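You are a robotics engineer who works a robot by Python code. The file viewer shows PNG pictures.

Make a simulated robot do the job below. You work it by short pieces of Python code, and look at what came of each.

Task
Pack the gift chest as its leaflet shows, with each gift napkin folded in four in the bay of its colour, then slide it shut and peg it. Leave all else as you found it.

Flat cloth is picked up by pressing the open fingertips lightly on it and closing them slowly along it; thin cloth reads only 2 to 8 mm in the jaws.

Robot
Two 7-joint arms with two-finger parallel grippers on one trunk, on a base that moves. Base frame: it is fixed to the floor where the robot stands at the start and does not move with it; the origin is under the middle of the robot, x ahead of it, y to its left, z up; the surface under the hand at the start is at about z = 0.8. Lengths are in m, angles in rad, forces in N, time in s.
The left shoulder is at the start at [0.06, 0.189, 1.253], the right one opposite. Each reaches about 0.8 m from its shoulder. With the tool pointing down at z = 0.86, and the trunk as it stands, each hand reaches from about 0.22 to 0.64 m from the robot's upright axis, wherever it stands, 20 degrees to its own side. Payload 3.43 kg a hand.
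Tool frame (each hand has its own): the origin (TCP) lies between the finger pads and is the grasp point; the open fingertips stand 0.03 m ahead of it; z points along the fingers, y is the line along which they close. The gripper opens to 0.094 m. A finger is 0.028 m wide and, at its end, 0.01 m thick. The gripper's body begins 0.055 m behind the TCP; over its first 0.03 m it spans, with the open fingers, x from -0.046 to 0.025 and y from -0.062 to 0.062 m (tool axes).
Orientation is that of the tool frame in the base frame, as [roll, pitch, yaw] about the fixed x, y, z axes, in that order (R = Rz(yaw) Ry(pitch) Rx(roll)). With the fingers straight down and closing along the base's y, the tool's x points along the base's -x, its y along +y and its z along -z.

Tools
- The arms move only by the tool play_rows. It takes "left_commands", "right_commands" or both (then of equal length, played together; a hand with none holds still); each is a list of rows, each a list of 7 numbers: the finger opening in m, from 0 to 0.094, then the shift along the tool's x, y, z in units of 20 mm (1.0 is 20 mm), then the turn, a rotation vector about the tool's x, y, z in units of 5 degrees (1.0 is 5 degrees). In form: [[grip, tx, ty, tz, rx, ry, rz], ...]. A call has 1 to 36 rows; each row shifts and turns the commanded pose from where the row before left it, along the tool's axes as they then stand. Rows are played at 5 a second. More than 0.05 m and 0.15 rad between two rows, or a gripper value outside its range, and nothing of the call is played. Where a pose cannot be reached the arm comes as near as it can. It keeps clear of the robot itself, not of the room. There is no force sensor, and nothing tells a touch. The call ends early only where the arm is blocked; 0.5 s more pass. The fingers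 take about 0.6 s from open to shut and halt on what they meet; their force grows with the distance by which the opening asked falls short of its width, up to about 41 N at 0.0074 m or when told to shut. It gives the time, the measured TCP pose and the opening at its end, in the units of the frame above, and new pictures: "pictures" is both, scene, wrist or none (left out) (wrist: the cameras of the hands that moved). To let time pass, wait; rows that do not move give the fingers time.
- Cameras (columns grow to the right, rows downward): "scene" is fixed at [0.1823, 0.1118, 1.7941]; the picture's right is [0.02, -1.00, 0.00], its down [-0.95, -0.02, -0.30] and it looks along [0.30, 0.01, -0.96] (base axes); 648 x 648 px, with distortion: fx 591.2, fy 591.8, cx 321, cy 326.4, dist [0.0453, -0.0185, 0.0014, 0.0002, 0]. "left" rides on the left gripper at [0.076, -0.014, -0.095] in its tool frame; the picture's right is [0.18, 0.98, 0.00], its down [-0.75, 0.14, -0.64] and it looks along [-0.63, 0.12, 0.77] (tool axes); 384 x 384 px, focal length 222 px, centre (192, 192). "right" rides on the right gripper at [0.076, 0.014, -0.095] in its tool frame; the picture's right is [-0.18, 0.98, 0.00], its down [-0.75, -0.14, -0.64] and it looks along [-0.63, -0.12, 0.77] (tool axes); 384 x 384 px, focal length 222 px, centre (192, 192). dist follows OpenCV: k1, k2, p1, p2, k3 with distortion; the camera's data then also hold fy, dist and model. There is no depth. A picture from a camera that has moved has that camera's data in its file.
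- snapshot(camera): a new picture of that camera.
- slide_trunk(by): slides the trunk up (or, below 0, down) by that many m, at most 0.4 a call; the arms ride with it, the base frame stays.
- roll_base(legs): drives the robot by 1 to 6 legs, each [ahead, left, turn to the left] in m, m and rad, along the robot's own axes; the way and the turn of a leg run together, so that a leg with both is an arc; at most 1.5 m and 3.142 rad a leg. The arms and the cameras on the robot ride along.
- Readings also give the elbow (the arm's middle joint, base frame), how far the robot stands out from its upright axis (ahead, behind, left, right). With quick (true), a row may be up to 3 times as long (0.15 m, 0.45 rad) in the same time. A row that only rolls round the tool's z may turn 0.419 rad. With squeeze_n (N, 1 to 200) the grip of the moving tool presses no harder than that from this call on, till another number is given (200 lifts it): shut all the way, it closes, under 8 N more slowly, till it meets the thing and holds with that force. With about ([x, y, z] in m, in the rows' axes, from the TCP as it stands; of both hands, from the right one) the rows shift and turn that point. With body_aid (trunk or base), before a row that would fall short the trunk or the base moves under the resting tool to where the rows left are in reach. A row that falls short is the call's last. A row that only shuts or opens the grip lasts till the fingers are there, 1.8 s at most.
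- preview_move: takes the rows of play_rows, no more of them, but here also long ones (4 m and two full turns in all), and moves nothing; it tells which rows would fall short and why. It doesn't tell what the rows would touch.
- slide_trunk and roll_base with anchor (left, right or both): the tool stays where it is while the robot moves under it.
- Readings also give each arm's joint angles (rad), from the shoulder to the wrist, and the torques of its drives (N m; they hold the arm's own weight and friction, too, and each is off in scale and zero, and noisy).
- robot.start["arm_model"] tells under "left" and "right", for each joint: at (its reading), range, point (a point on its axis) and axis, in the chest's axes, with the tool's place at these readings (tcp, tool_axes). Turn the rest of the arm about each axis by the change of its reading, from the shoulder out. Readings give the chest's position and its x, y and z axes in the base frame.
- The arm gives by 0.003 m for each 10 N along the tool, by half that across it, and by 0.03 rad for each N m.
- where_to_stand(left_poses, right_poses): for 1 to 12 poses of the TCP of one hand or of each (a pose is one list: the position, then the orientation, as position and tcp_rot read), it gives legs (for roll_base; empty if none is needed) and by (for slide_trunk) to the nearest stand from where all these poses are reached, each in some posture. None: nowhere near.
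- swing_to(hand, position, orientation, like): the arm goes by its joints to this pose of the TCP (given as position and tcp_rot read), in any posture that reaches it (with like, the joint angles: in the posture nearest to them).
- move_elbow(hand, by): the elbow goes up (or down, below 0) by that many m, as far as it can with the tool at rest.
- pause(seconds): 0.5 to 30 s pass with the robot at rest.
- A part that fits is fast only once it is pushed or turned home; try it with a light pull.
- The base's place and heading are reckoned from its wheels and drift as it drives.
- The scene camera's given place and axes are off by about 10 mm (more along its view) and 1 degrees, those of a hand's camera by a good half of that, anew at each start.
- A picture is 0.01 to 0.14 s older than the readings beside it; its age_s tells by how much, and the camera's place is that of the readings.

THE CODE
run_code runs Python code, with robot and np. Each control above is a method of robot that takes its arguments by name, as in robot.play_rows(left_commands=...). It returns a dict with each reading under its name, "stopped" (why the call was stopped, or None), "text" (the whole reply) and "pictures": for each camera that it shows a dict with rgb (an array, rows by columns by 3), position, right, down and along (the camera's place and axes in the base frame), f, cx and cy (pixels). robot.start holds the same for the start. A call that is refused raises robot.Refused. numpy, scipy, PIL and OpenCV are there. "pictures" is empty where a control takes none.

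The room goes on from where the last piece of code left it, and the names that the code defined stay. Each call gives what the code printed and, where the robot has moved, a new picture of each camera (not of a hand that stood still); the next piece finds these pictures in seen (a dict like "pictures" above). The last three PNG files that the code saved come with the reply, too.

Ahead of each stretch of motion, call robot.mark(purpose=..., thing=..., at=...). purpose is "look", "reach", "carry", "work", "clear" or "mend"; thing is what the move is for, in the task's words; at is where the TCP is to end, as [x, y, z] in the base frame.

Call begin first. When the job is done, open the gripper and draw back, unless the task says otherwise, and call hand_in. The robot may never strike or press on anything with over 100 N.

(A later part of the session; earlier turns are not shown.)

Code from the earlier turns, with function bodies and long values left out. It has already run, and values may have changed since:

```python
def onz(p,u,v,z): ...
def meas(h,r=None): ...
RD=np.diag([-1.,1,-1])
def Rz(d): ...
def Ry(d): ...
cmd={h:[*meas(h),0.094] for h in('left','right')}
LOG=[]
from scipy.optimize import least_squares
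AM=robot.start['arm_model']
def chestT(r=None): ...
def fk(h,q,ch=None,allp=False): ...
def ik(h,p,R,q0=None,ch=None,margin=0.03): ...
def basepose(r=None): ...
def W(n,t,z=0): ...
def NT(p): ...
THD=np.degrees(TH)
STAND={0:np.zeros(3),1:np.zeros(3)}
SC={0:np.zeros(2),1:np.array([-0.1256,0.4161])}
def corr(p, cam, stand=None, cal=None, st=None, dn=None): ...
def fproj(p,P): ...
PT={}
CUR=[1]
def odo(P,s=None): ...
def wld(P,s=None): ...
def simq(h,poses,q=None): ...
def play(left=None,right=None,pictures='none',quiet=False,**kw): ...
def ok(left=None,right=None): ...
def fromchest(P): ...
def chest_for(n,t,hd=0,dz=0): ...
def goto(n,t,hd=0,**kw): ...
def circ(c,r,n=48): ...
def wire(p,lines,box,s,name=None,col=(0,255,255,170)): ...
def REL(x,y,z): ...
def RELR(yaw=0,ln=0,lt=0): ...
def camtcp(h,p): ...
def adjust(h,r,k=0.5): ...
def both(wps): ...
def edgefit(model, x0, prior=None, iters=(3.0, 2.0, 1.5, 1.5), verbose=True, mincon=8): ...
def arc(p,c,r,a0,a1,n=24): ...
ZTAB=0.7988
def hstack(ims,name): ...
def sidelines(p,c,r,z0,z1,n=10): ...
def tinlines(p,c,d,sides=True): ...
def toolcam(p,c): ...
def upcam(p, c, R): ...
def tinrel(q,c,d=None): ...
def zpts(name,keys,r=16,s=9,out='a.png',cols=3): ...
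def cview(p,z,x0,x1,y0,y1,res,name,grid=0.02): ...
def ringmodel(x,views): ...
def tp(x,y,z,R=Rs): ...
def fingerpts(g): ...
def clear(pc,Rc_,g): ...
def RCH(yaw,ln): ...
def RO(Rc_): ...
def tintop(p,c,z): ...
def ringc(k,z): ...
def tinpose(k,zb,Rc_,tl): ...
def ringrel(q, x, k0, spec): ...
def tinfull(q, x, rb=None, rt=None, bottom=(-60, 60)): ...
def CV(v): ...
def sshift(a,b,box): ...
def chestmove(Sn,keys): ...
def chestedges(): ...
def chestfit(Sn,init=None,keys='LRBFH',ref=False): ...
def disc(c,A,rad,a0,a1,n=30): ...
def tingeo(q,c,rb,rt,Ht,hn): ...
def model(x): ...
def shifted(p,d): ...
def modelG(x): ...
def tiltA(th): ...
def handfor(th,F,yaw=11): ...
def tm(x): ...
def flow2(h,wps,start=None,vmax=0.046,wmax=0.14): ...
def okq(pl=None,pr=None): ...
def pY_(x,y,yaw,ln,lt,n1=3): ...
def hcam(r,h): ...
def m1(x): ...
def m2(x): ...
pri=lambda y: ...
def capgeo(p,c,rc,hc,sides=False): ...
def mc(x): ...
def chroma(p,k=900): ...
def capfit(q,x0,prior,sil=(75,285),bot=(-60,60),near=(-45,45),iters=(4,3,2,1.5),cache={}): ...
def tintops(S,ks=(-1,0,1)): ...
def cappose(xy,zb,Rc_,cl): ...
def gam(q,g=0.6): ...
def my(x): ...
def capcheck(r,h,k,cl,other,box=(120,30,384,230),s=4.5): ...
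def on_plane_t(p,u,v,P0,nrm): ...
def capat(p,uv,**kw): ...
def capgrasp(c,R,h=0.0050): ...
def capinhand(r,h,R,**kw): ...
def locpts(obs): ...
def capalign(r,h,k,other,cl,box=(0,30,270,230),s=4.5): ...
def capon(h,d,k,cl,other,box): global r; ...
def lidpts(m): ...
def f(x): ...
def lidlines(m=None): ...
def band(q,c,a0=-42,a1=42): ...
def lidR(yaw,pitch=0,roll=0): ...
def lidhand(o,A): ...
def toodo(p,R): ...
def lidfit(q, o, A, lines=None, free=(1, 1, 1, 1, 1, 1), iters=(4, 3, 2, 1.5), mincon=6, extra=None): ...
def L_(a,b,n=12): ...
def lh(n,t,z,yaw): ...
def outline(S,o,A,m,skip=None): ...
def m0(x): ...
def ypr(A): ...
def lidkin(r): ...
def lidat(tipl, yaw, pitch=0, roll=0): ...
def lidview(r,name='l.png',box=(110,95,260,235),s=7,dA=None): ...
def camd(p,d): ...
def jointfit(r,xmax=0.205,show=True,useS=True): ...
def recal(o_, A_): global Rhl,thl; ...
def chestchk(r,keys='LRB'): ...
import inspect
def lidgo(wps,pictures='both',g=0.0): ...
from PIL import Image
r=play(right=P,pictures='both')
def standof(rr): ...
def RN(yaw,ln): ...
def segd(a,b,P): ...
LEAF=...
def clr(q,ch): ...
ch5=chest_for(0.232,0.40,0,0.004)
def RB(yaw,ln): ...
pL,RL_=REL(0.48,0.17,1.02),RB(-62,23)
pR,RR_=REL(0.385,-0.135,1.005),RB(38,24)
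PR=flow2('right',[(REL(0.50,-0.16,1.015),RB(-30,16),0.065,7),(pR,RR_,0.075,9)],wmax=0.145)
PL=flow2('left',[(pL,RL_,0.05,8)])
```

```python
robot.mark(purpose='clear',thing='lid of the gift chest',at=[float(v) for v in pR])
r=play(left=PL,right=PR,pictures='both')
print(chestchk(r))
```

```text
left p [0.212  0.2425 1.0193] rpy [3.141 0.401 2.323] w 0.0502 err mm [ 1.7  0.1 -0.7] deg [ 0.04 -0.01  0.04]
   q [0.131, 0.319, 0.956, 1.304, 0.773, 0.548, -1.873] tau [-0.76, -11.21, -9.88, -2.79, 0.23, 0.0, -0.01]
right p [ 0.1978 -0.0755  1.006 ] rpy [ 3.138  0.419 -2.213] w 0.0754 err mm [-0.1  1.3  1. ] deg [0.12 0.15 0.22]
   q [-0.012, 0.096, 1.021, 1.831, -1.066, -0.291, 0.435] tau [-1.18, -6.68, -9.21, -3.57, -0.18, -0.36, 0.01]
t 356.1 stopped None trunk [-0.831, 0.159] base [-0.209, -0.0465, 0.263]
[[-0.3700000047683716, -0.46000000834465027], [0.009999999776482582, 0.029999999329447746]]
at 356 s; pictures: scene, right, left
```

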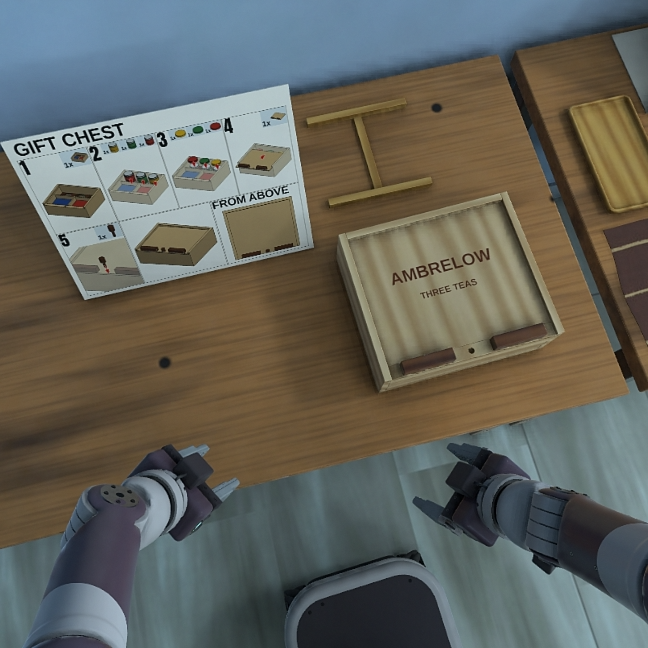

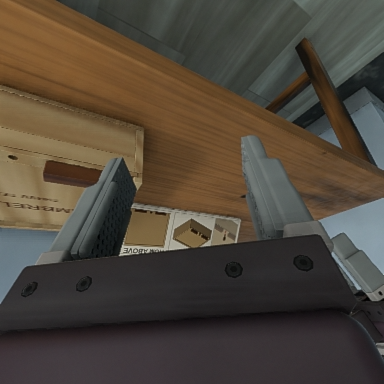

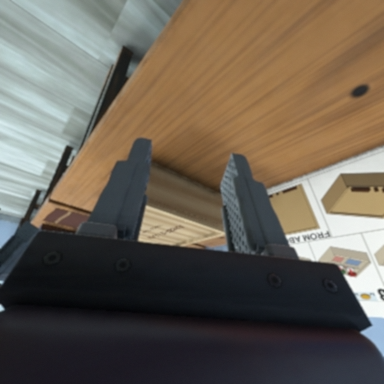

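```python
SSHUT=r['pictures']['scene']
robot.mark(purpose='reach',thing='peg',at=[float(v) for v in odo(W(0.71,0.568,1.02))])
r=goto(0.23,0.398,0)
for h in('left','right'): r['pictures'][h]=robot.snapshot(camera=h)['pictures'][h]
q=corr(r['pictures']['left'],'L',CUR[0])
wire(gam(q,0.8),[L_(W(0.865,0.415,0.7988),W(0.865,0.415,0.86))],(0,0,384,384),3,'l.png')
for k in('knot','lfL','lfR'): print(k,fproj(q,PT[k]),fproj(corr(r['pictures']['right'],'R',CUR[0]),PT[k]))
Image.fromarray(r['pictures']['right']['rgb']).resize((1152,1152),Image.BICUBIC).save('r.png')
```

```text
leg [0.4533526511488479, 0.3859833546693299, -0.06500677530501675]
left p [0.6013 0.6901 1.0176] rpy [-3.14   0.398  2.242] w 0.0502 err mm [0. 0. 0.] deg [0. 0. 0.]
   q [0.131, 0.319, 0.956, 1.302, 0.771, 0.548, -1.873] tau [-0.62, -11.57, -9.72, -2.5, 0.31, -0.03, -0.06]
right p [0.5609 0.3773 1.0047] rpy [ 3.137  0.418 -2.298] w 0.0754 err mm [0. 0. 0.] deg [0. 0. 0.]
   q [-0.01, 0.098, 1.021, 1.829, -1.068, -0.291, 0.435] tau [-0.66, -7.39, -8.52, -3.21, -0.07, -0.44, -0.08]
t 359.9 stopped None trunk [-0.827, 0.163] base [0.1578, 0.4397, 0.18]
stand 8 [-0.0215  0.0109  0.0551] NT [0.2448 0.4021 0.    ]
knot [[-64.9617  62.8237]] [[ 309.5219 -300.7758]]
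lfL [[61.2298 62.8433]] [[273.6225  62.0202]]
lfR [[ 38.8436 182.774 ]] [[-458.6329 -314.0008]]
at 360 s; pictures: scene, right, left, l.png, r.png
```

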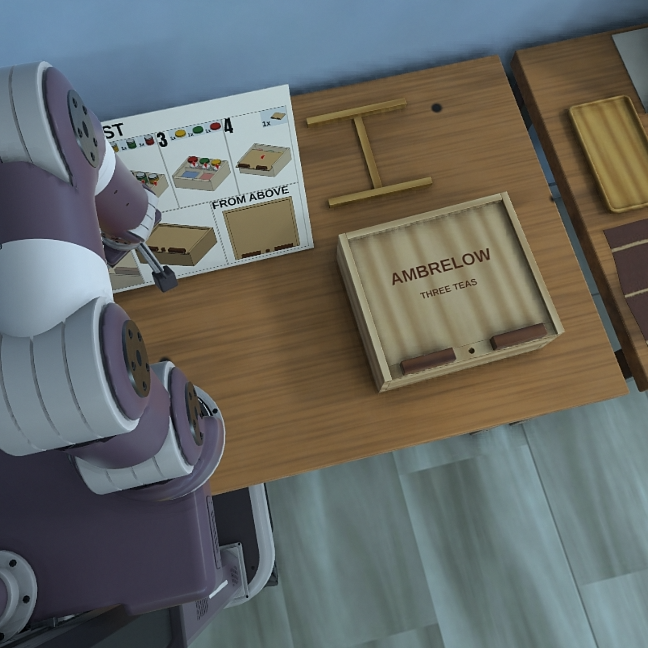

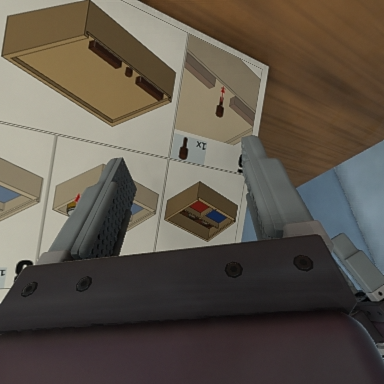

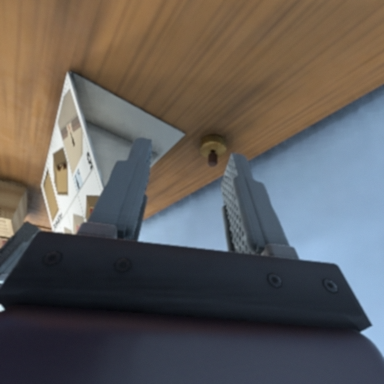

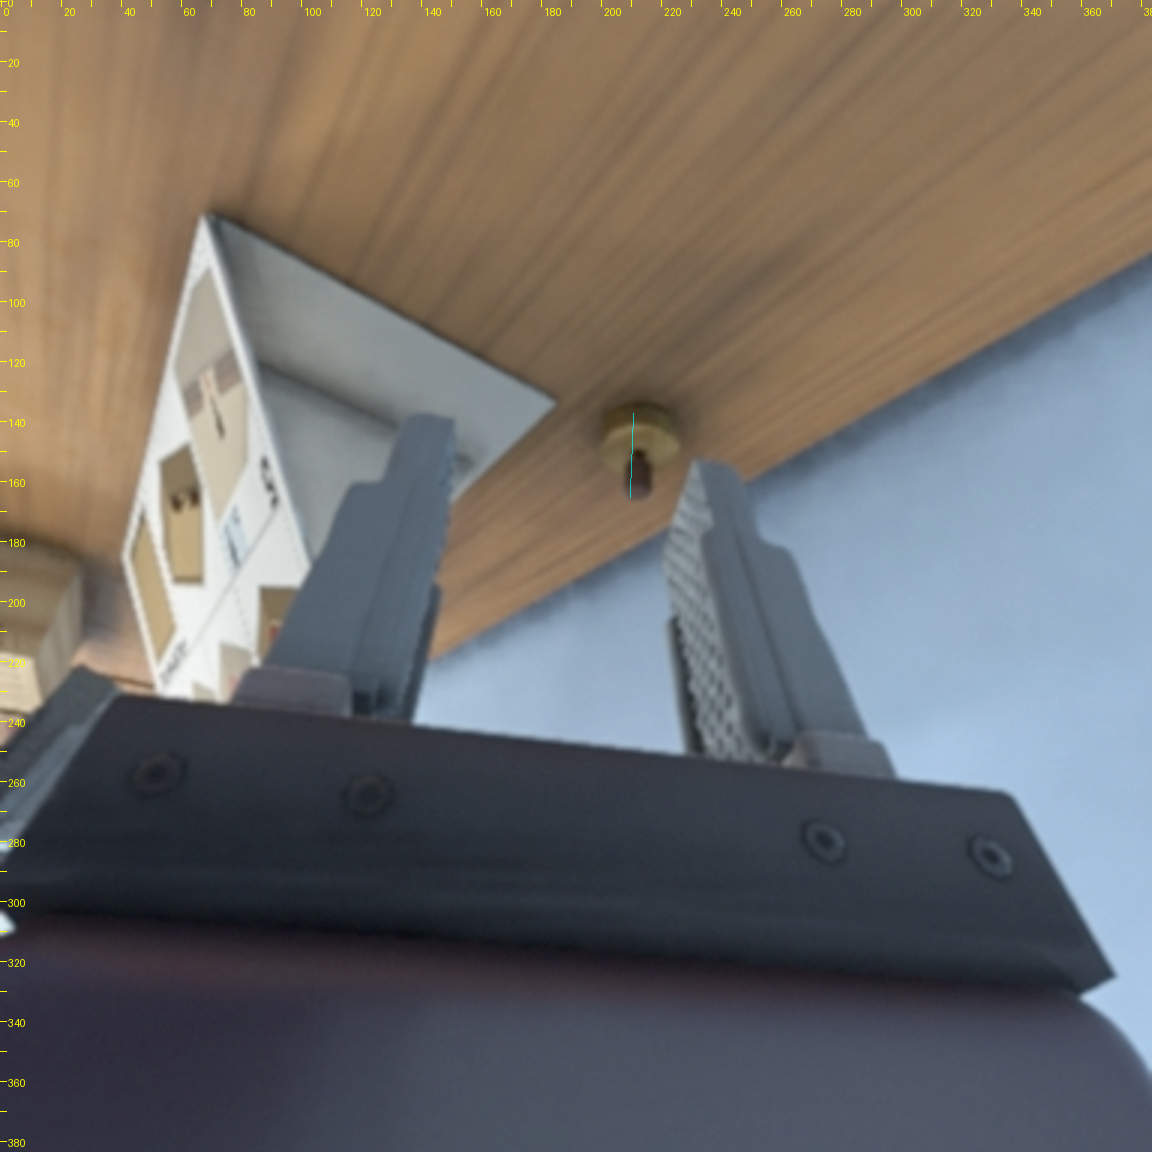

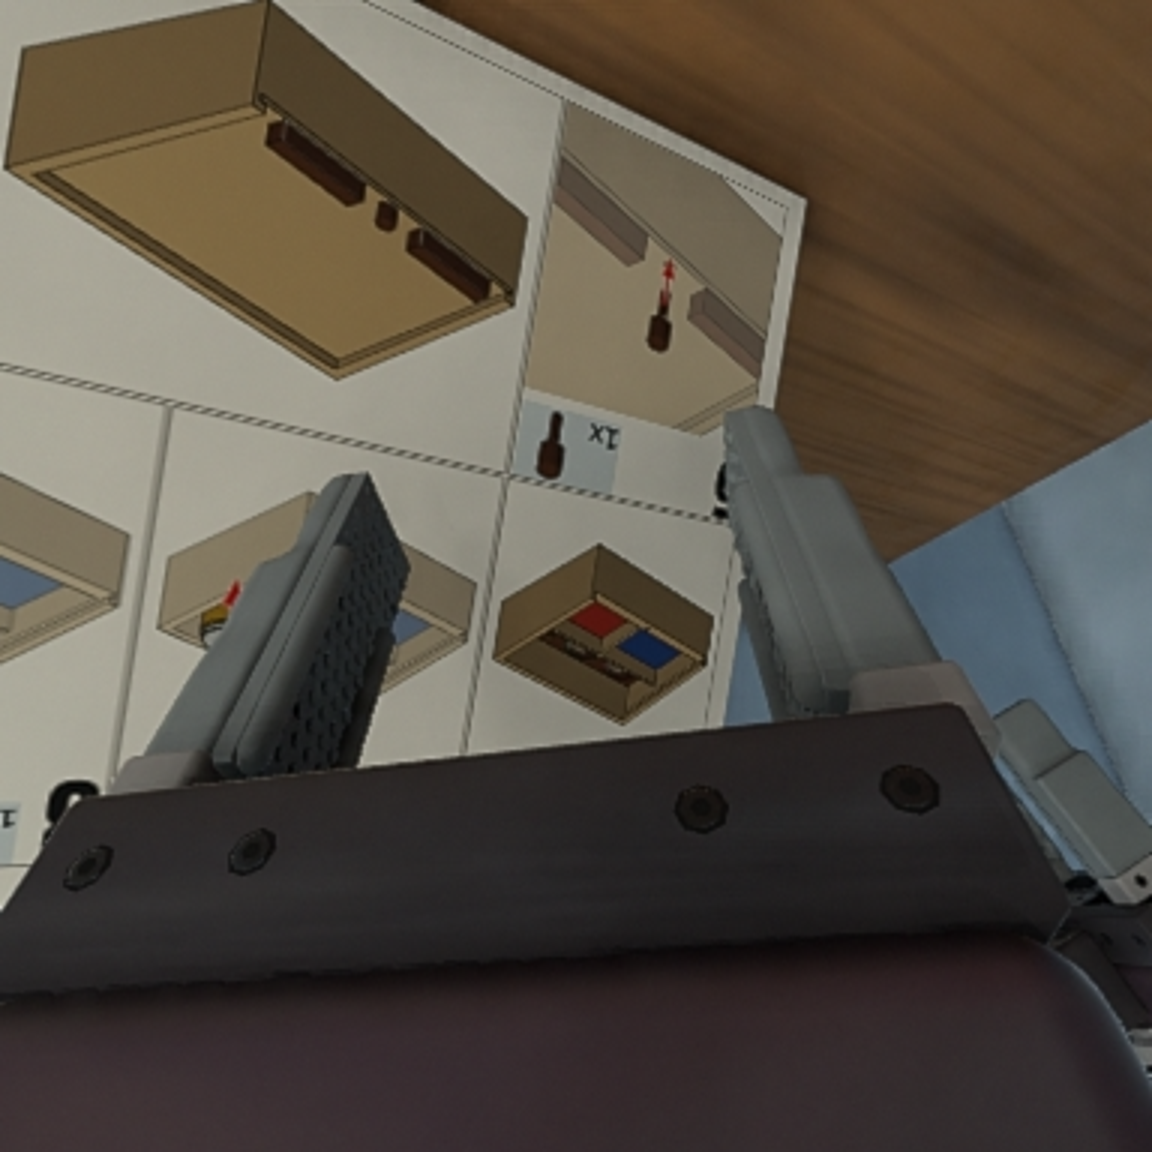

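```python
print(PT['lfL'],NT(PT['lfL']))
locpts([(r['pictures']['left'],'L',PT['lfL'],np.array([68.0,70.6]),1.0),(r['pictures']['right'],'R',PT['lfL'],np.array([268.2,66.0]),1.0),(r['pictures']['left'],'L',PT['lfR'],np.array([40.3,185.0]),1.0)])
rP0=r
q=corr(r['pictures']['left'],'L',CUR[0])
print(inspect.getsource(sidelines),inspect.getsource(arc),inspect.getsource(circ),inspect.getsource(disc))
c=onz(q,213,145.5,0.819);print(NT(c))
wire(gam(q,0.7),[circ(c,0.025),circ(c-[0,0,0.02],0.025),circ(c+[0,0,0.03],0.008)],(188,120,238,175),20,'l.png')
```

```text
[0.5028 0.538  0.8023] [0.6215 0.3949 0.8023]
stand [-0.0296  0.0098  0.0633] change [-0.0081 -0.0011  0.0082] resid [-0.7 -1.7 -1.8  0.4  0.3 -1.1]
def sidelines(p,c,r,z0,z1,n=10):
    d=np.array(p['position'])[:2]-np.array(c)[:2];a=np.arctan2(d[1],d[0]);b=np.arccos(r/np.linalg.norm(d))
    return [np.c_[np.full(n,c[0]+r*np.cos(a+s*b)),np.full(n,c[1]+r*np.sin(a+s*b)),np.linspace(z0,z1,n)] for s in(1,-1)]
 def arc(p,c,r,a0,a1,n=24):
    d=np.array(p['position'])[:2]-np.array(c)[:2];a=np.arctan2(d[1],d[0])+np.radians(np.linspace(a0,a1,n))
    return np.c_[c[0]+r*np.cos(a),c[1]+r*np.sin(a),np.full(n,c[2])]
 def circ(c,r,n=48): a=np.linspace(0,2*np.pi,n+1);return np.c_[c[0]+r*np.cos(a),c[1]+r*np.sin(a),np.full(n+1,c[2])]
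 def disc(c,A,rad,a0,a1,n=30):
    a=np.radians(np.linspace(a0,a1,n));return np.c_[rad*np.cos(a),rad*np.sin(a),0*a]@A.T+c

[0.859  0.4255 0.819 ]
at 360 s; pictures: l.png
```

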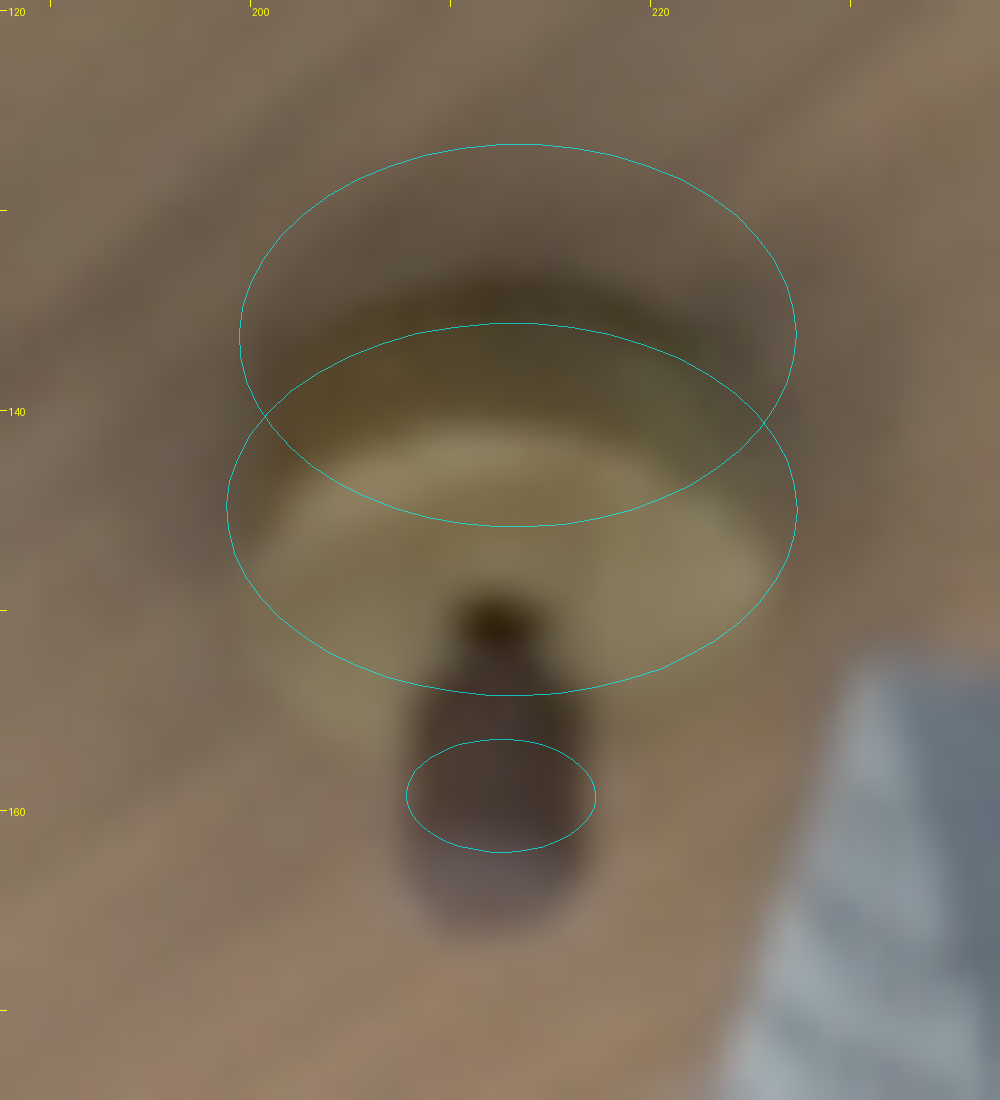

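```python
def holdfit(q,x0):
    def f(x):
        c=np.r_[x[:2],ZTAB+x[3]];b=np.r_[x[:2],ZTAB]
        return np.r_[fproj(q,c)[0]-[212.3,150.0],fproj(q,arc(q,c,x[2],0,0,1))[0][1]-140.6,fproj(q,arc(q,b,x[2],0,0,1))[0][1]-133.0,np.ptp(fproj(q,circ(c,x[2]))[:,0])-26.6]
    return least_squares(f,x0,x_scale=0.001)
s=holdfit(q,np.r_[c[:2],0.024,0.018]);print(s.x,s.fun,NT(np.r_[s.x[:2],0]))
PEG=np.r_[s.x[:2],0.84]
def RP(yaw,ln): return Rz(THD-np.degrees(STAND[CUR[0]][2]))@Rz(yaw)@Ry(-ln)@RD
RG=RP(-62,23)
pre=odo(np.r_[PEG[:2],0.868])-0.03*RG[:,2]+0.006*RG[:,0]
mid=pre-0.06*RG[:,2]+odo(W(0,0.02))-odo(W(0,0))
P=flow2('left',[(mid,RG,0.046,5),(pre,RG,0.042,4)])
Q=simq('left',P);print(np.round(Q,2));print(okq(P))
cp,cR=chestT();A=Rz(np.degrees(STAND[CUR[0]][2]));chw=(wld(cp),A@cR)
for qq in Q[::2]: print(clr(qq[:7],chw))
g=odo(np.r_[PEG[:2],0.832])-0.03*RG[:,2];qq,e=ik('left',g,RG,Q[-1,:7]);print(qq,e,clr(qq,chw))
```

```text
[0.7367 0.6179 0.0242 0.0179] [-0.0007 -0.2404  0.2278  0.      0.0802] [0.8679 0.4138 0.    ]
[[ 0.07  0.47  0.87  1.19  0.73  0.56 -1.76  0.  ]
 [ 0.03  0.61  0.78  1.1   0.69  0.58 -1.67  0.  ]
 [-0.01  0.74  0.69  1.01  0.65  0.6  -1.59  0.  ]
 [-0.04  0.87  0.6   0.93  0.61  0.62 -1.51  0.  ]
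 [-0.07  0.98  0.53  0.86  0.58  0.64 -1.45  0.  ]
 [-0.09  1.05  0.51  0.78  0.56  0.65 -1.4   0.  ]
 [-0.11  1.12  0.48  0.72  0.55  0.66 -1.37  0.  ]
 [-0.13  1.19  0.45  0.66  0.53  0.67 -1.34  0.  ]
 [-0.15  1.26  0.42  0.6   0.52  0.67 -1.31  0.  ]
 [-0.16  1.33  0.4   0.56  0.52  0.67 -1.29  0.  ]]
(True, 'every row is in reach')
{'fore': np.float64(0.266), 'wrist': np.float64(0.183), 'cam': np.float64(0.251), 'body': np.float64(0.124), 'nmax': np.float64(0.816), 'wr': [0.714, 0.617, 1.196], 'el': [0.531, 0.607, 1.398]}
{'fore': np.float64(0.218), 'wrist': np.float64(0.143), 'cam': np.float64(0.204), 'body': np.float64(0.069), 'nmax': np.float64(0.869), 'wr': [0.768, 0.582, 1.174], 'el': [0.567, 0.587, 1.358]}
{'fore': np.float64(0.181), 'wrist': np.float64(0.125), 'cam': np.float64(0.175), 'body': np.float64(0.049), 'nmax': np.float64(0.905), 'wr': [0.803, 0.553, 1.15], 'el': [0.589, 0.57, 1.318]}
{'fore': np.float64(0.152), 'wrist': np.float64(0.116), 'cam': np.float64(0.156), 'body': np.float64(0.045), 'nmax': np.float64(0.918), 'wr': [0.816, 0.529, 1.124], 'el': [0.596, 0.556, 1.283]}
{'fore': np.float64(0.126), 'wrist': np.float64(0.108), 'cam': np.float64(0.144), 'body': np.float64(0.056), 'nmax': np.float64(0.925), 'wr': [0.822, 0.509, 1.097], 'el': [0.599, 0.545, 1.249]}
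[-0.1713  1.5115  0.2827  0.4671  0.5022  0.685  -1.2594] 5.7640656582121834e-08 {'fore': np.float64(0.105), 'wrist': np.float64(0.108), 'cam': np.float64(0.147), 'body': np.float64(0.083), 'nmax': np.float64(0.927), 'wr': [0.825, 0.495, 1.048], 'el': [0.598, 0.537, 1.194]}
at 360 s; pictures: scene
```

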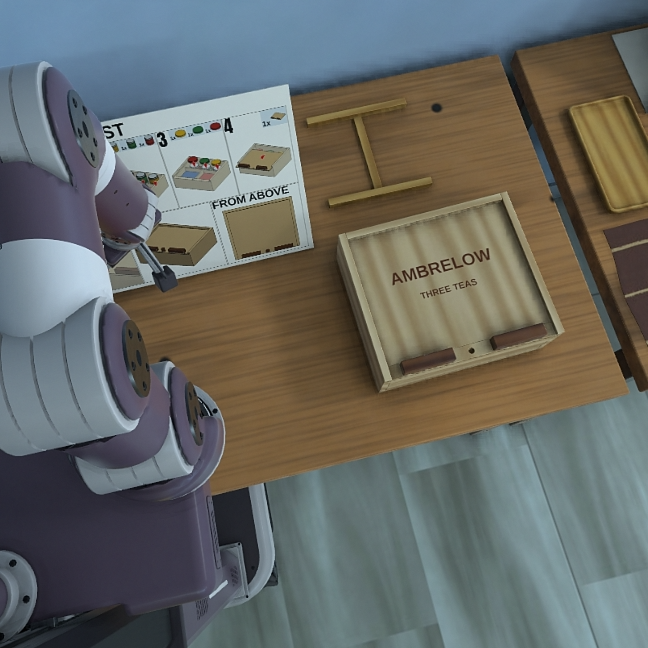

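```python
wl=[NT(onz(q,u,v,ZTAB))[0] for u,v in[(250,159),(380,86),(145,218)]];print('wall',np.round(wl,3));assert min(wl)>0.95
mid=pre-0.06*RG[:,2]+odo(W(0,0.035))-odo(W(0,0))
P=flow2('left',[(mid,RG,0.046,5),(pre,RG,0.042,4)])
assert ok(left=P)
robot.mark(purpose='reach',thing='peg',at=[float(v) for v in pre])
r=play(left=P,pictures='wrist');rP1=r
q1=corr(r['pictures']['left'],'L',CUR[0])
c=np.r_[PEG[:2],ZTAB+0.018]
wire(gam(q1,0.7),[circ(c,0.0242),circ(c-[0,0,0.018],0.0242),circ(c+[0,0,0.03],0.008)],(120,50,260,190),8,'l.png')
```

```text
wall [0.958 0.956 0.964]
every row is in reach
left p [0.7646 0.5832 0.8946] rpy [3.136 0.4   2.25 ] w 0.0422 err mm [-0.3  0.5  1.3] deg [ 0.25 -0.18  0.17]
   q [-0.162, 1.306, 0.405, 0.595, 0.531, 0.644, -1.302] tau [-0.25, -17.37, -10.47, -3.77, 0.35, -0.28, -0.05]
t 362.2 stopped None trunk [-0.827, 0.163] base [0.1578, 0.4397, 0.18]
at 362 s; pictures: scene, left, l.png
```

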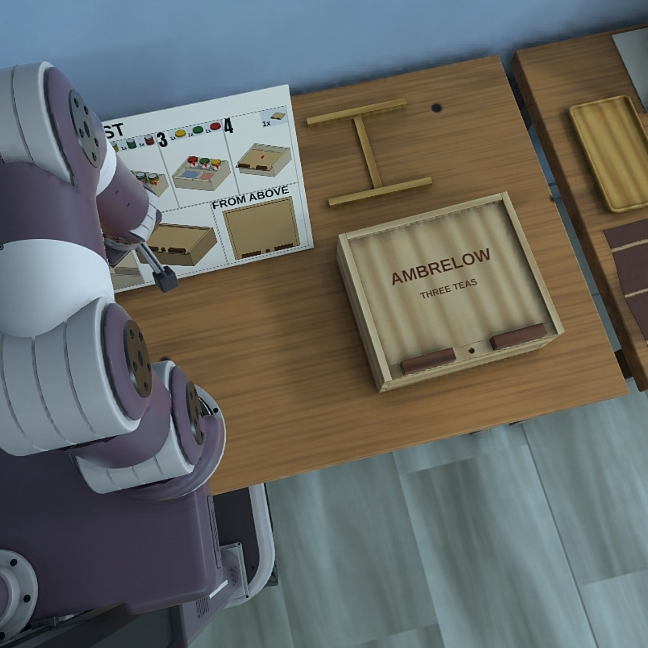

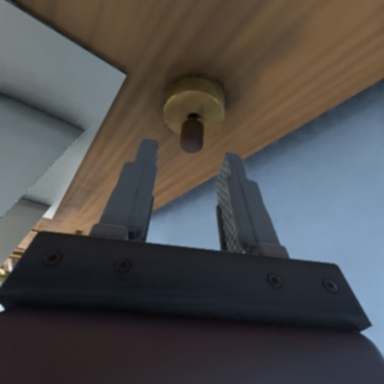

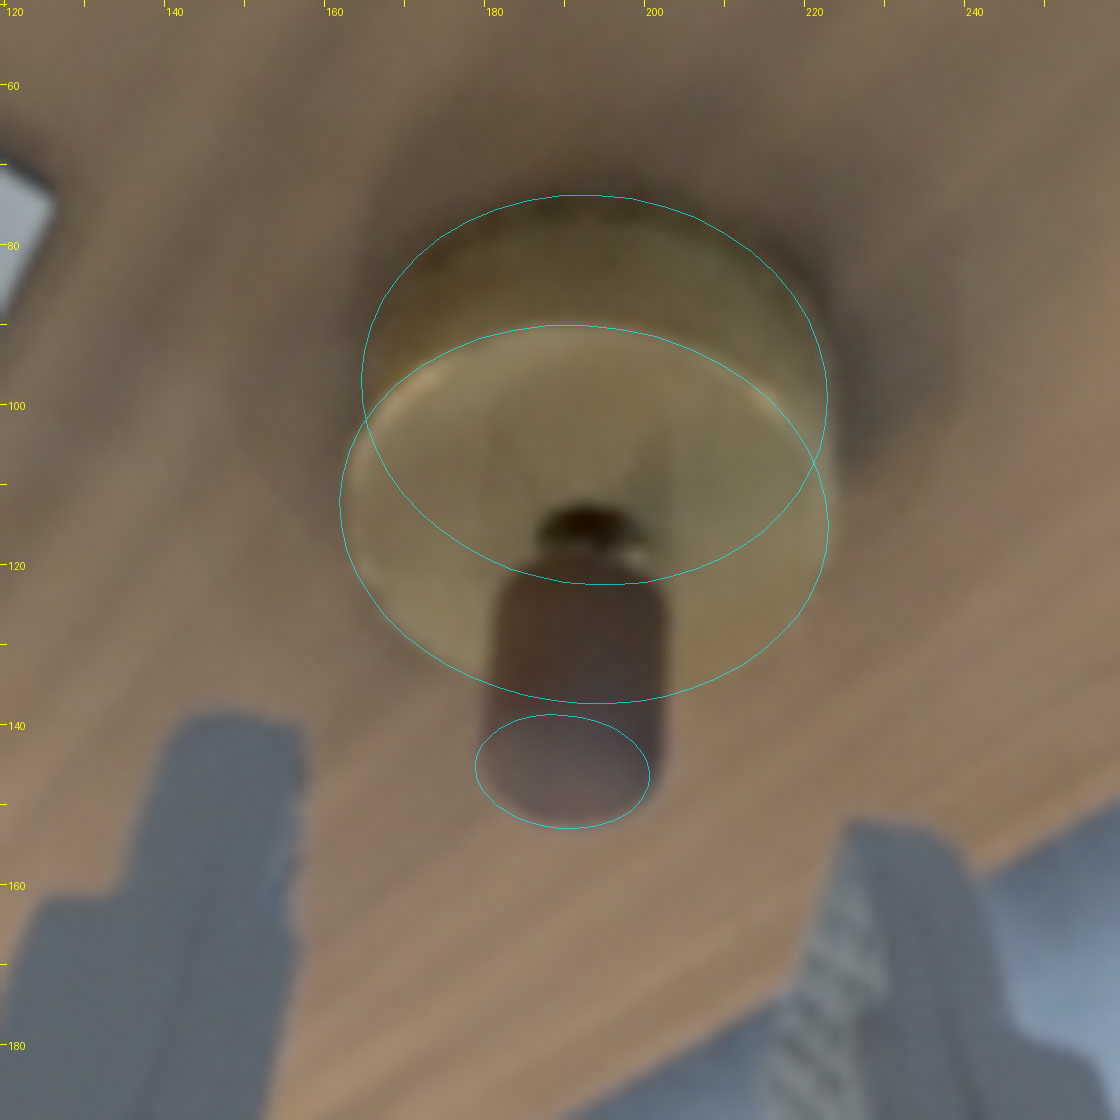

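```python
g1=gam(q1,0.7)
def mh(x):
    c=np.r_[x[:2],ZTAB+x[3]];b=np.r_[x[:2],ZTAB]
    return [(g1,l) for l in [arc(g1,c,x[2],-60,60),arc(g1,b,x[2],-70,70),arc(g1,c,x[2],85,140),arc(g1,c,x[2],-140,-85)]+sidelines(g1,c,x[2],ZTAB+0.003,c[2]-0.002)]
x0=np.r_[PEG[:2],0.0242,0.018]
xh=edgefit(mh,x0,prior=lambda y:(y-x0)/[0.002,0.002,0.001,0.002],iters=(2,1.5,1.2),mincon=4)
def mp(x):
    return [(g1,l) for l in [arc(g1,np.r_[x[:2],x[3]],x[2]-0.0004,-70,70),arc(g1,np.r_[x[:2],x[4]],x[2]-0.0004,110,250)]+sidelines(g1,x[:2],x[2],x[3]+0.002,x[4]-0.002,14)]
x0=np.r_[xh[:2],0.0078,0.8245,0.847]
xp=edgefit(mp,x0,prior=lambda y:(y-x0)/[0.0005,0.0005,0.001,0.003,0.003],iters=(2,1.5,1.2),mincon=4)
wire(g1,[l for _,l in mh(xh)+mp(xp)]+[circ(np.r_[xh[:2],ZTAB+xh[3]],0.005)],(150,65,240,165),11,'l.png')
pm,Rm=meas('left',r);print(Rm.T@(odo(np.r_[xp[:2],xp[4]])-pm))
for h,u,v in[('l',153,138.5),('r',226,151.5)]: pass
print(fproj(toolcam(r['pictures']['left'],'L'),np.array([[0,0.0211,0.03],[0,-0.0211,0.03],[0.007,0.0211,0.03],[0.007,-0.0211,0.03],[0.014,0.0211,0.02],[0.014,-0.0211,0.02]])))
```

```text
x [0.7365 0.6188 0.0242 0.0185] rms px 0.29 n 91 sd mm [0.14 0.12 0.07 0.2 ]
x [0.7366 0.6188 0.0084 0.8278 0.8467] rms px 0.14 n 75 sd mm [0.38 0.33 0.07 0.52 0.43]
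[0.0029 0.0002 0.0508]
[[218.8821 169.0834]
 [156.7322 159.2748]
 [221.64   160.3664]
 [157.6636 149.9435]
 [226.4781 159.2808]
 [156.7123 147.8417]]
at 362 s; pictures: l.png
```

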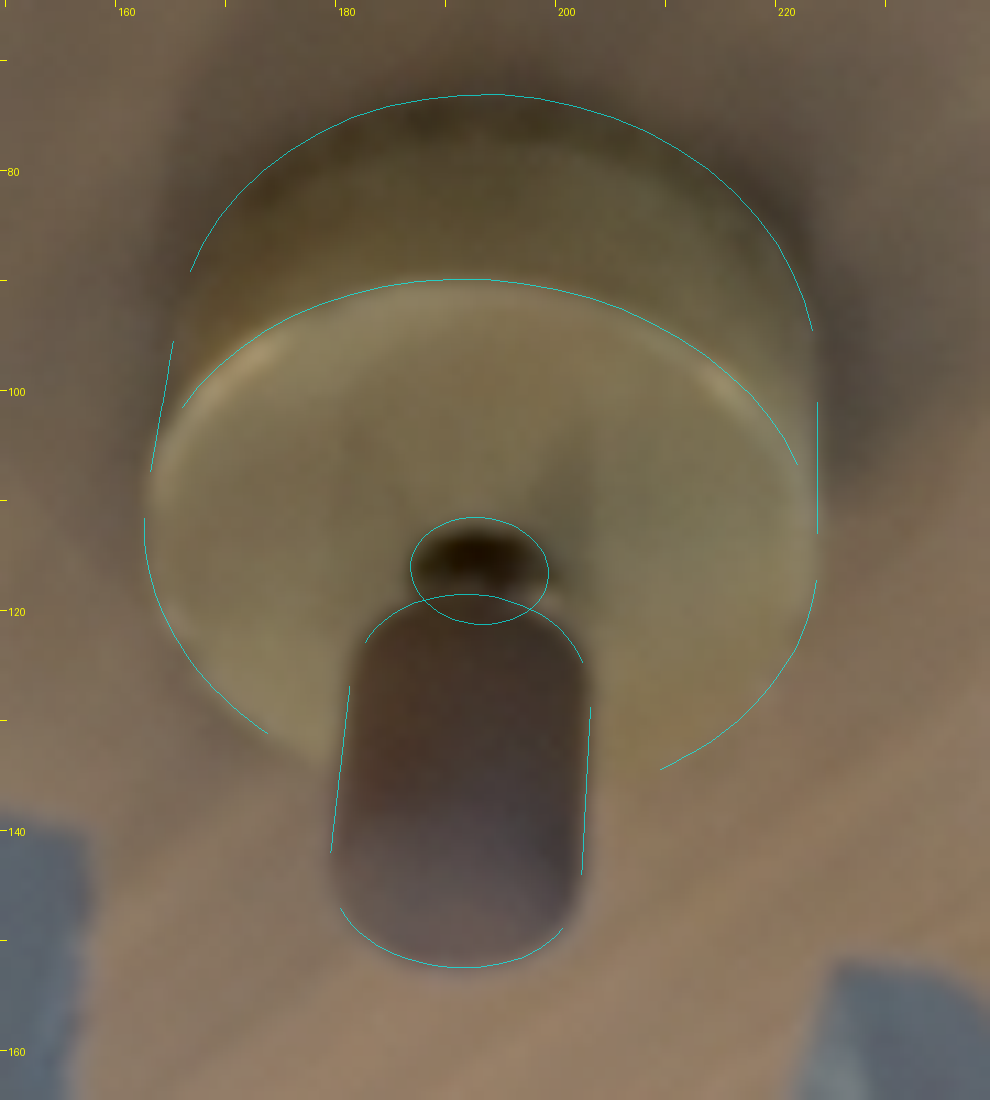

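```python
PEG=np.r_[xp[:2],0.8332]
pm,Rm=meas('left',r);err=pm-cmd['left'][0]
gp=odo(PEG)-RG@np.array([0.007,0,0.03])-0.5*err
P=flow2('left',[(gp,RG,0.028,4)])
P+=[[gp,RG,0.028]]
assert ok(left=P)
robot.mark(purpose='reach',thing='peg',at=[float(v) for v in gp])
r=play(left=P,pictures='wrist');rP2=r
q2=corr(r['pictures']['left'],'L',CUR[0]);g2=gam(q2,0.7)
g1=g2
wire(g2,[l for _,l in mh(xh)+mp(xp)],(130,90,260,220),8,'l.png')
```

```text
every row is in reach
left p [0.7707 0.5737 0.8652] rpy [-3.141  0.396  2.251] w 0.028 err mm [-1.9 -0.3  2.3] deg [0.22 0.22 0.09]
   q [-0.178, 1.496, 0.281, 0.48, 0.494, 0.684, -1.244] tau [-0.6, -17.63, -10.4, -3.7, 0.34, -0.32, -0.05]
t 363.6 stopped None trunk [-0.827, 0.163] base [0.1578, 0.4397, 0.18]
at 364 s; pictures: scene, left, l.png
```

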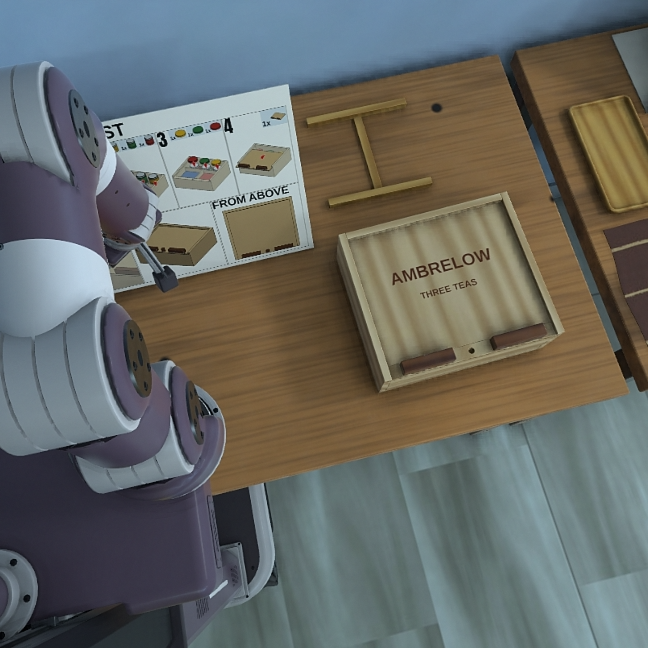

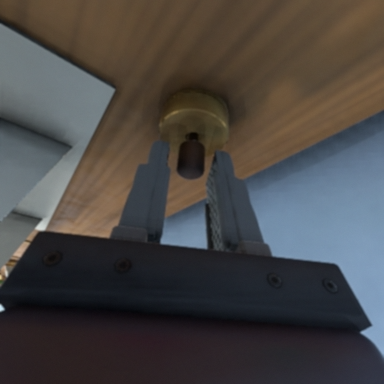

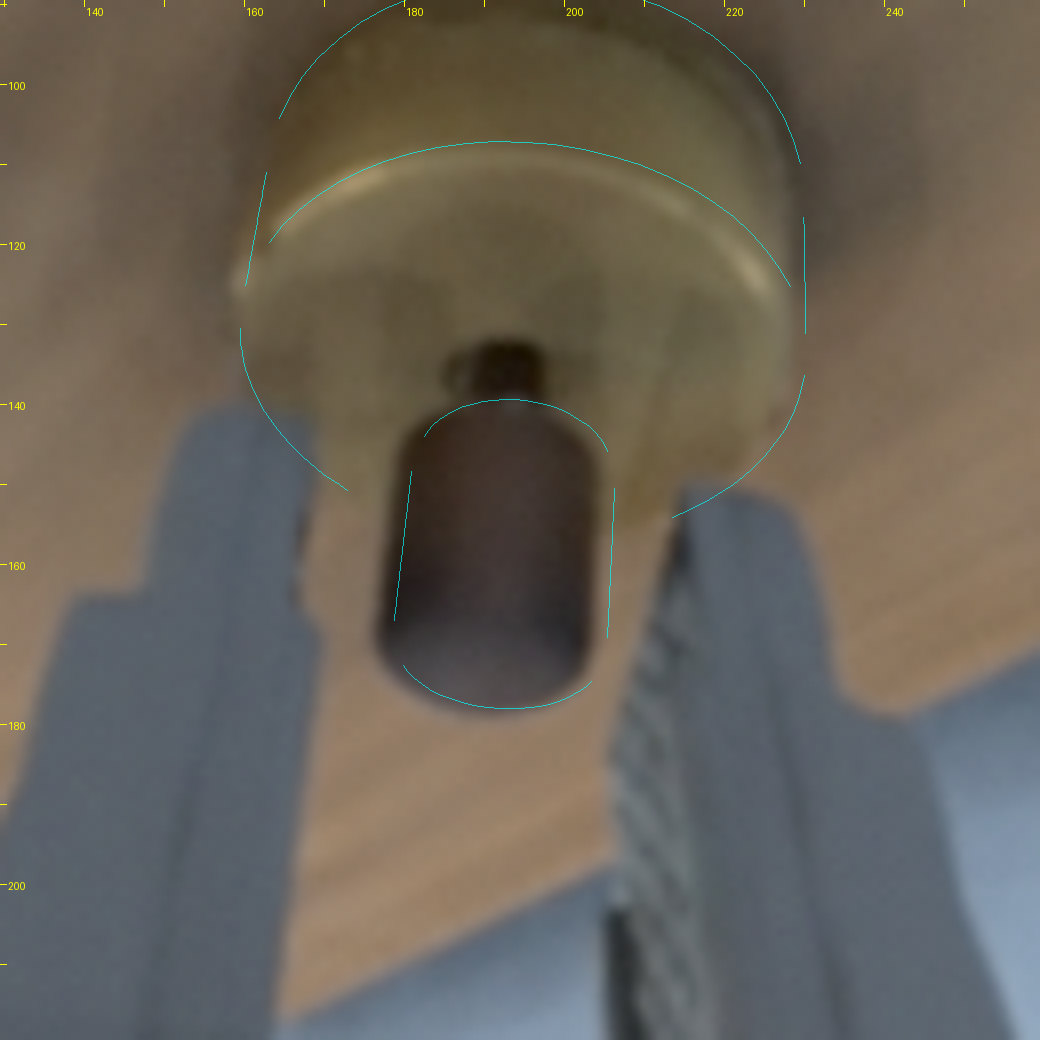

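```python
def both(x):
    a=xh.copy();b=xp.copy()
    return [(p,l+x) for p,l in mh(a)+mp(b)]
dx=edgefit(both,np.zeros(3),prior=lambda y:y/0.002,iters=(3,2,1.5),mincon=4)
pm,Rm=meas('left',r)
top=Rm.T@(odo(np.r_[xp[:2],xp[4]]+dx)-pm);bot=Rm.T@(odo(np.r_[xp[:2],xp[3]]+dx)-pm);print('top',top,'bottom',bot)
lowc=wld(pm+Rm@np.array([0.014,0,0.03]))[2]-(xp[3]+dx[2]);print('lowest finger corner above head bottom',lowc)
```

```text
x [-0.0007 -0.0011  0.0003] rms px 0.3 n 163 sd mm [0.12 0.1  0.15]
top [0.0013 0.0005 0.0193] bottom [0.0086 0.0005 0.0367]
lowest finger corner above head bottom 0.004055454040727158
at 364 s; pictures: none, as the robot has not moved
```

```python
gp2=gp+np.array([0,0,-0.0015])+0.0004*RG[:,1]
robot.mark(purpose='reach',thing='peg',at=[float(v) for v in gp2])
r=play(left=[[gp2,RG,0.021],[gp2,RG,0.0]],pictures='wrist',squeeze_n=200);rP3=r
assert 0.011<r['left_width']<0.02
upp=gp2+np.array([0,0,0.04])
P=flow2('left',[(gp2+np.array([0,0,0.008]),RG,0.0,2),(upp,RG,0.0,3)])
assert ok(left=P)
robot.mark(purpose='carry',thing='peg',at=[float(v) for v in upp])
r=play(left=P,pictures='wrist');rP4=r
M=Image.new('RGB',(1600,1040))
for j,rr in enumerate([rP3,rP4]):
    g1=gam(corr(rr['pictures']['left'],'L',CUR[0]),0.7)
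    M.paste(wire(g1,[l for _,l in mh(xh)],(140,60,240,190),8),(800*j,0))
M.save('l.png')
```

```text
left p [0.7713 0.5744 0.8637] rpy [3.134 0.403 2.25 ] w 0.0163 err mm [-1.6  0.1  2.3] deg [ 0.18 -0.37  0.21]
   q [-0.176, 1.501, 0.283, 0.475, 0.501, 0.679, -1.255] tau [-0.98, -15.56, -10.06, -3.56, 0.11, -0.32, -0.03]
t 364.2 stopped None trunk [-0.827, 0.163] base [0.1577, 0.4397, 0.18]
every row is in reach
left p [0.7723 0.572  0.9039] rpy [3.134 0.401 2.248] w 0.0163 err mm [-0.6 -2.3  2.5] deg [ 0.27 -0.3   0.1 ]
   q [-0.178, 1.33, 0.361, 0.574, 0.503, 0.672, -1.255] tau [-0.76, -16.81, -10.97, -4.13, 0.21, -0.21, 0.03]
t 365.6 stopped None trunk [-0.827, 0.163] base [0.1578, 0.4397, 0.18]
at 366 s; pictures: scene, left, l.png
```

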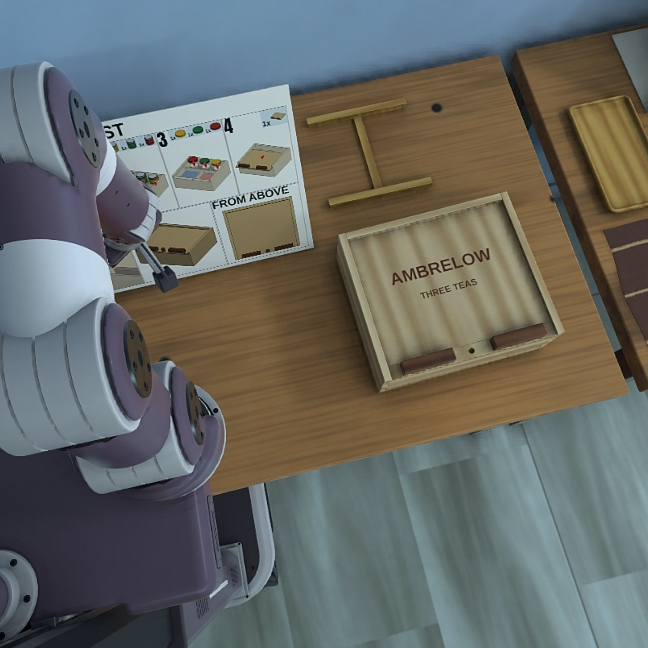

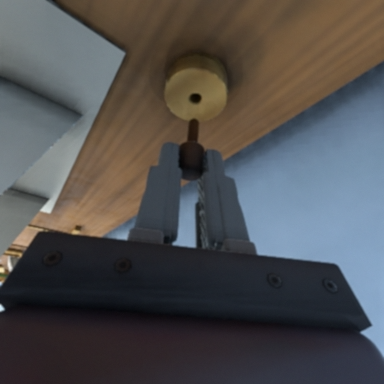

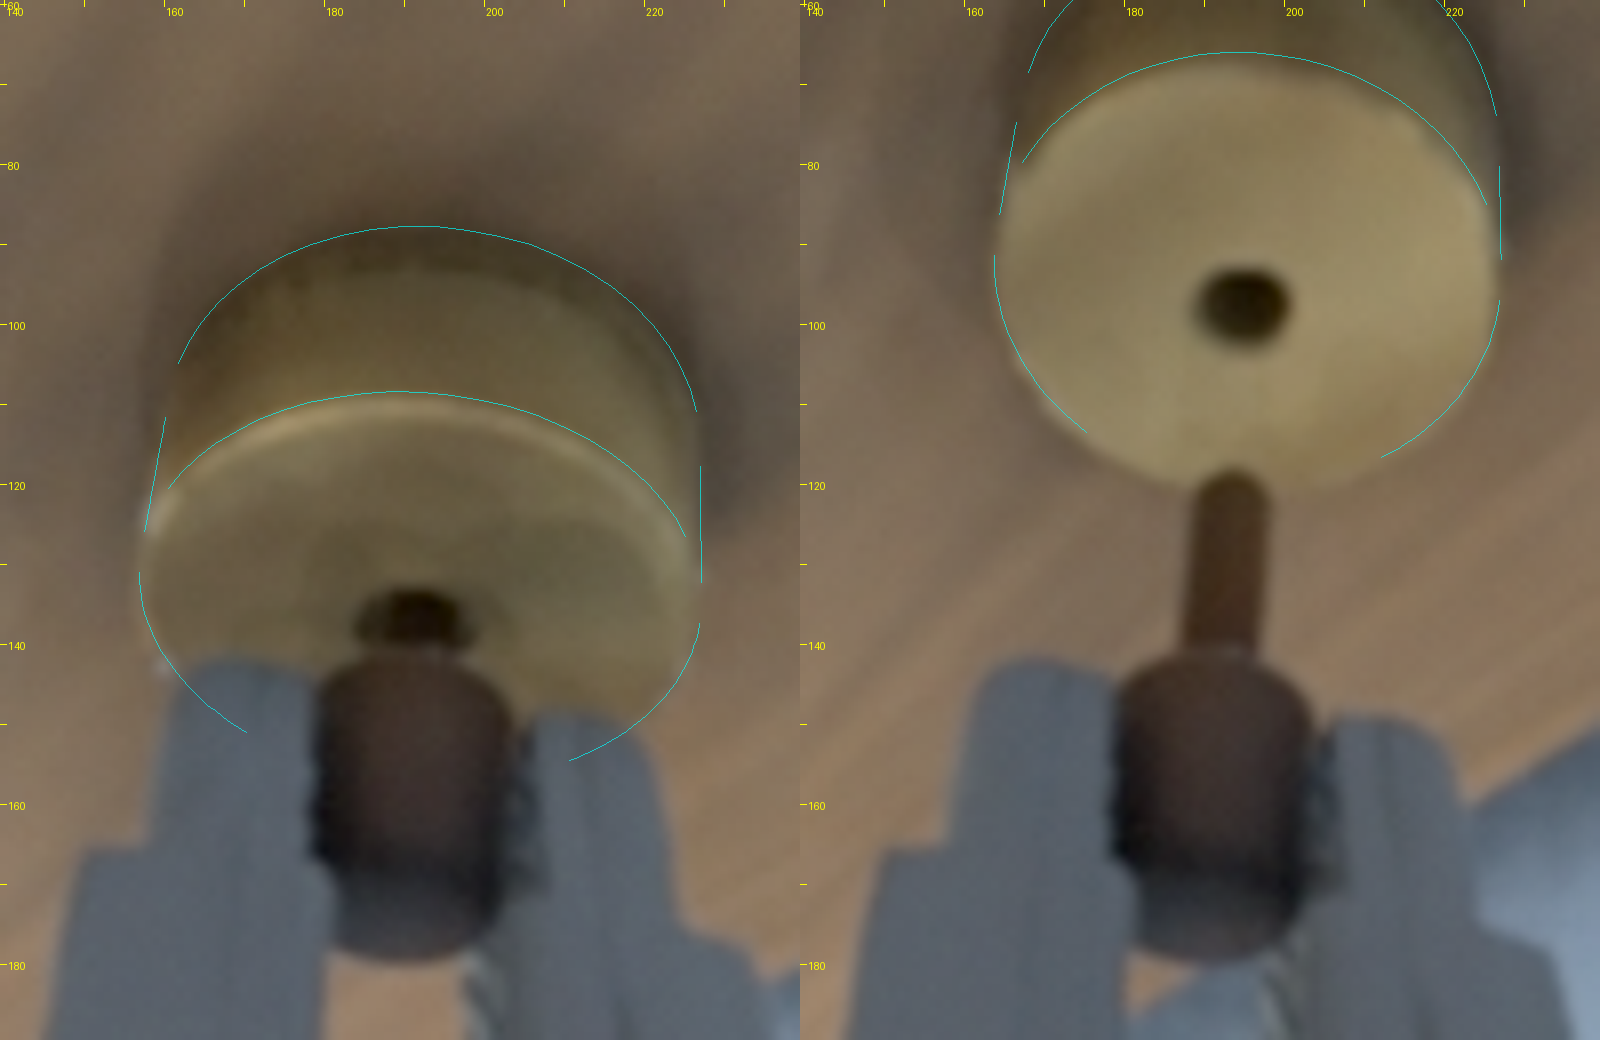

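```python
pL=REL(0.47,0.17,1.02)
mid2=mid+np.array([0,0,0.005])
P=flow2('left',[(mid2,RG,0.0,3),(pL,RG,0.0,6)])
Q=simq('left',P)
print([clr(qq[:7],chw)['body'] for qq in Q])
assert ok(left=P)
robot.mark(purpose='carry',thing='peg',at=[float(v) for v in pL])
r=play(left=P,pictures='wrist');rP5=r
assert r['ok']
robot.mark(purpose='carry',thing='peg',at=[float(v) for v in odo(W(0.345,-0.003,1.02))])
r=goto(-0.125,-0.173,0)
for h in('left','right'): r['pictures'][h]=robot.snapshot(camera=h)['pictures'][h]
rI0=r
def chestwire():
    L=[np.array([(0,0.1482,0.9053),(0.257,0.1482,0.9053),(0.257,-0.1482,0.9053),(0,-0.1482,0.9053)]),np.array([(0,0.1482,0.9053),(0,0.1482,0.799),(0,-0.1482,0.799),(0,-0.1482,0.9053)])]
    L+=[l+[0.0115,0,0.894] for l in lidlines()[2:]]
    return [fromchest(l) for l in L]
wire(gam(corr(r['pictures']['left'],'L',CUR[0]),0.8),chestwire(),(0,0,384,300),3.5,'l.png')
wire(gam(corr(r['pictures']['right'],'R',CUR[0]),0.8),chestwire(),(0,0,384,300),3.5,'r.png')
print(chestchk(r))
```

```text
[np.float64(0.054), np.float64(0.051), np.float64(0.056), np.float64(0.061), np.float64(0.073), np.float64(0.091), np.float64(0.114), np.float64(0.14), np.float64(0.167)]
every row is in reach
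left p [0.5879 0.6897 1.0222] rpy [3.134 0.401 2.248] w 0.0163 err mm [-1.9 -1.4  2.2] deg [ 0.27 -0.3   0.1 ]
   q [0.134, 0.246, 1.014, 1.333, 0.798, 0.531, -1.897] tau [-0.52, -10.12, -10.1, -2.95, 0.18, 0.1, -0.01]
t 368.6 stopped None trunk [-0.827, 0.163] base [0.1577, 0.4397, 0.18]
leg [-0.3586967521582076, -0.5778890778116756, 0.009797270826388427]
left p [0.3532 0.0515 1.0236] rpy [3.133 0.399 2.259] w 0.0163 err mm [0. 0. 0.] deg [0. 0. 0.]
   q [0.134, 0.25, 1.011, 1.332, 0.796, 0.534, -1.894] tau [-0.33, -10.24, -10.03, -2.82, 0.16, 0.01, 0.02]
right p [ 0.3276 -0.2618  1.0051] rpy [ 3.137  0.421 -2.29 ] w 0.0754 err mm [0. 0. 0.] deg [0. 0. 0.]
   q [-0.009, 0.099, 1.021, 1.827, -1.068, -0.291, 0.435] tau [-1.21, -6.84, -9.28, -3.51, -0.13, -0.51, -0.03]
t 372.2 stopped None trunk [-0.827, 0.163] base [-0.0735, -0.1967, 0.183]
stand 9 [ 0.0111 -0.0035  0.0633] NT [-0.1106 -0.1782  0.    ]
[[-0.41999998688697815, -0.6000000238418579], [0.029999999329447746, 0.05000000074505806]]
at 372 s; pictures: scene, right, left, l.png, r.png
```

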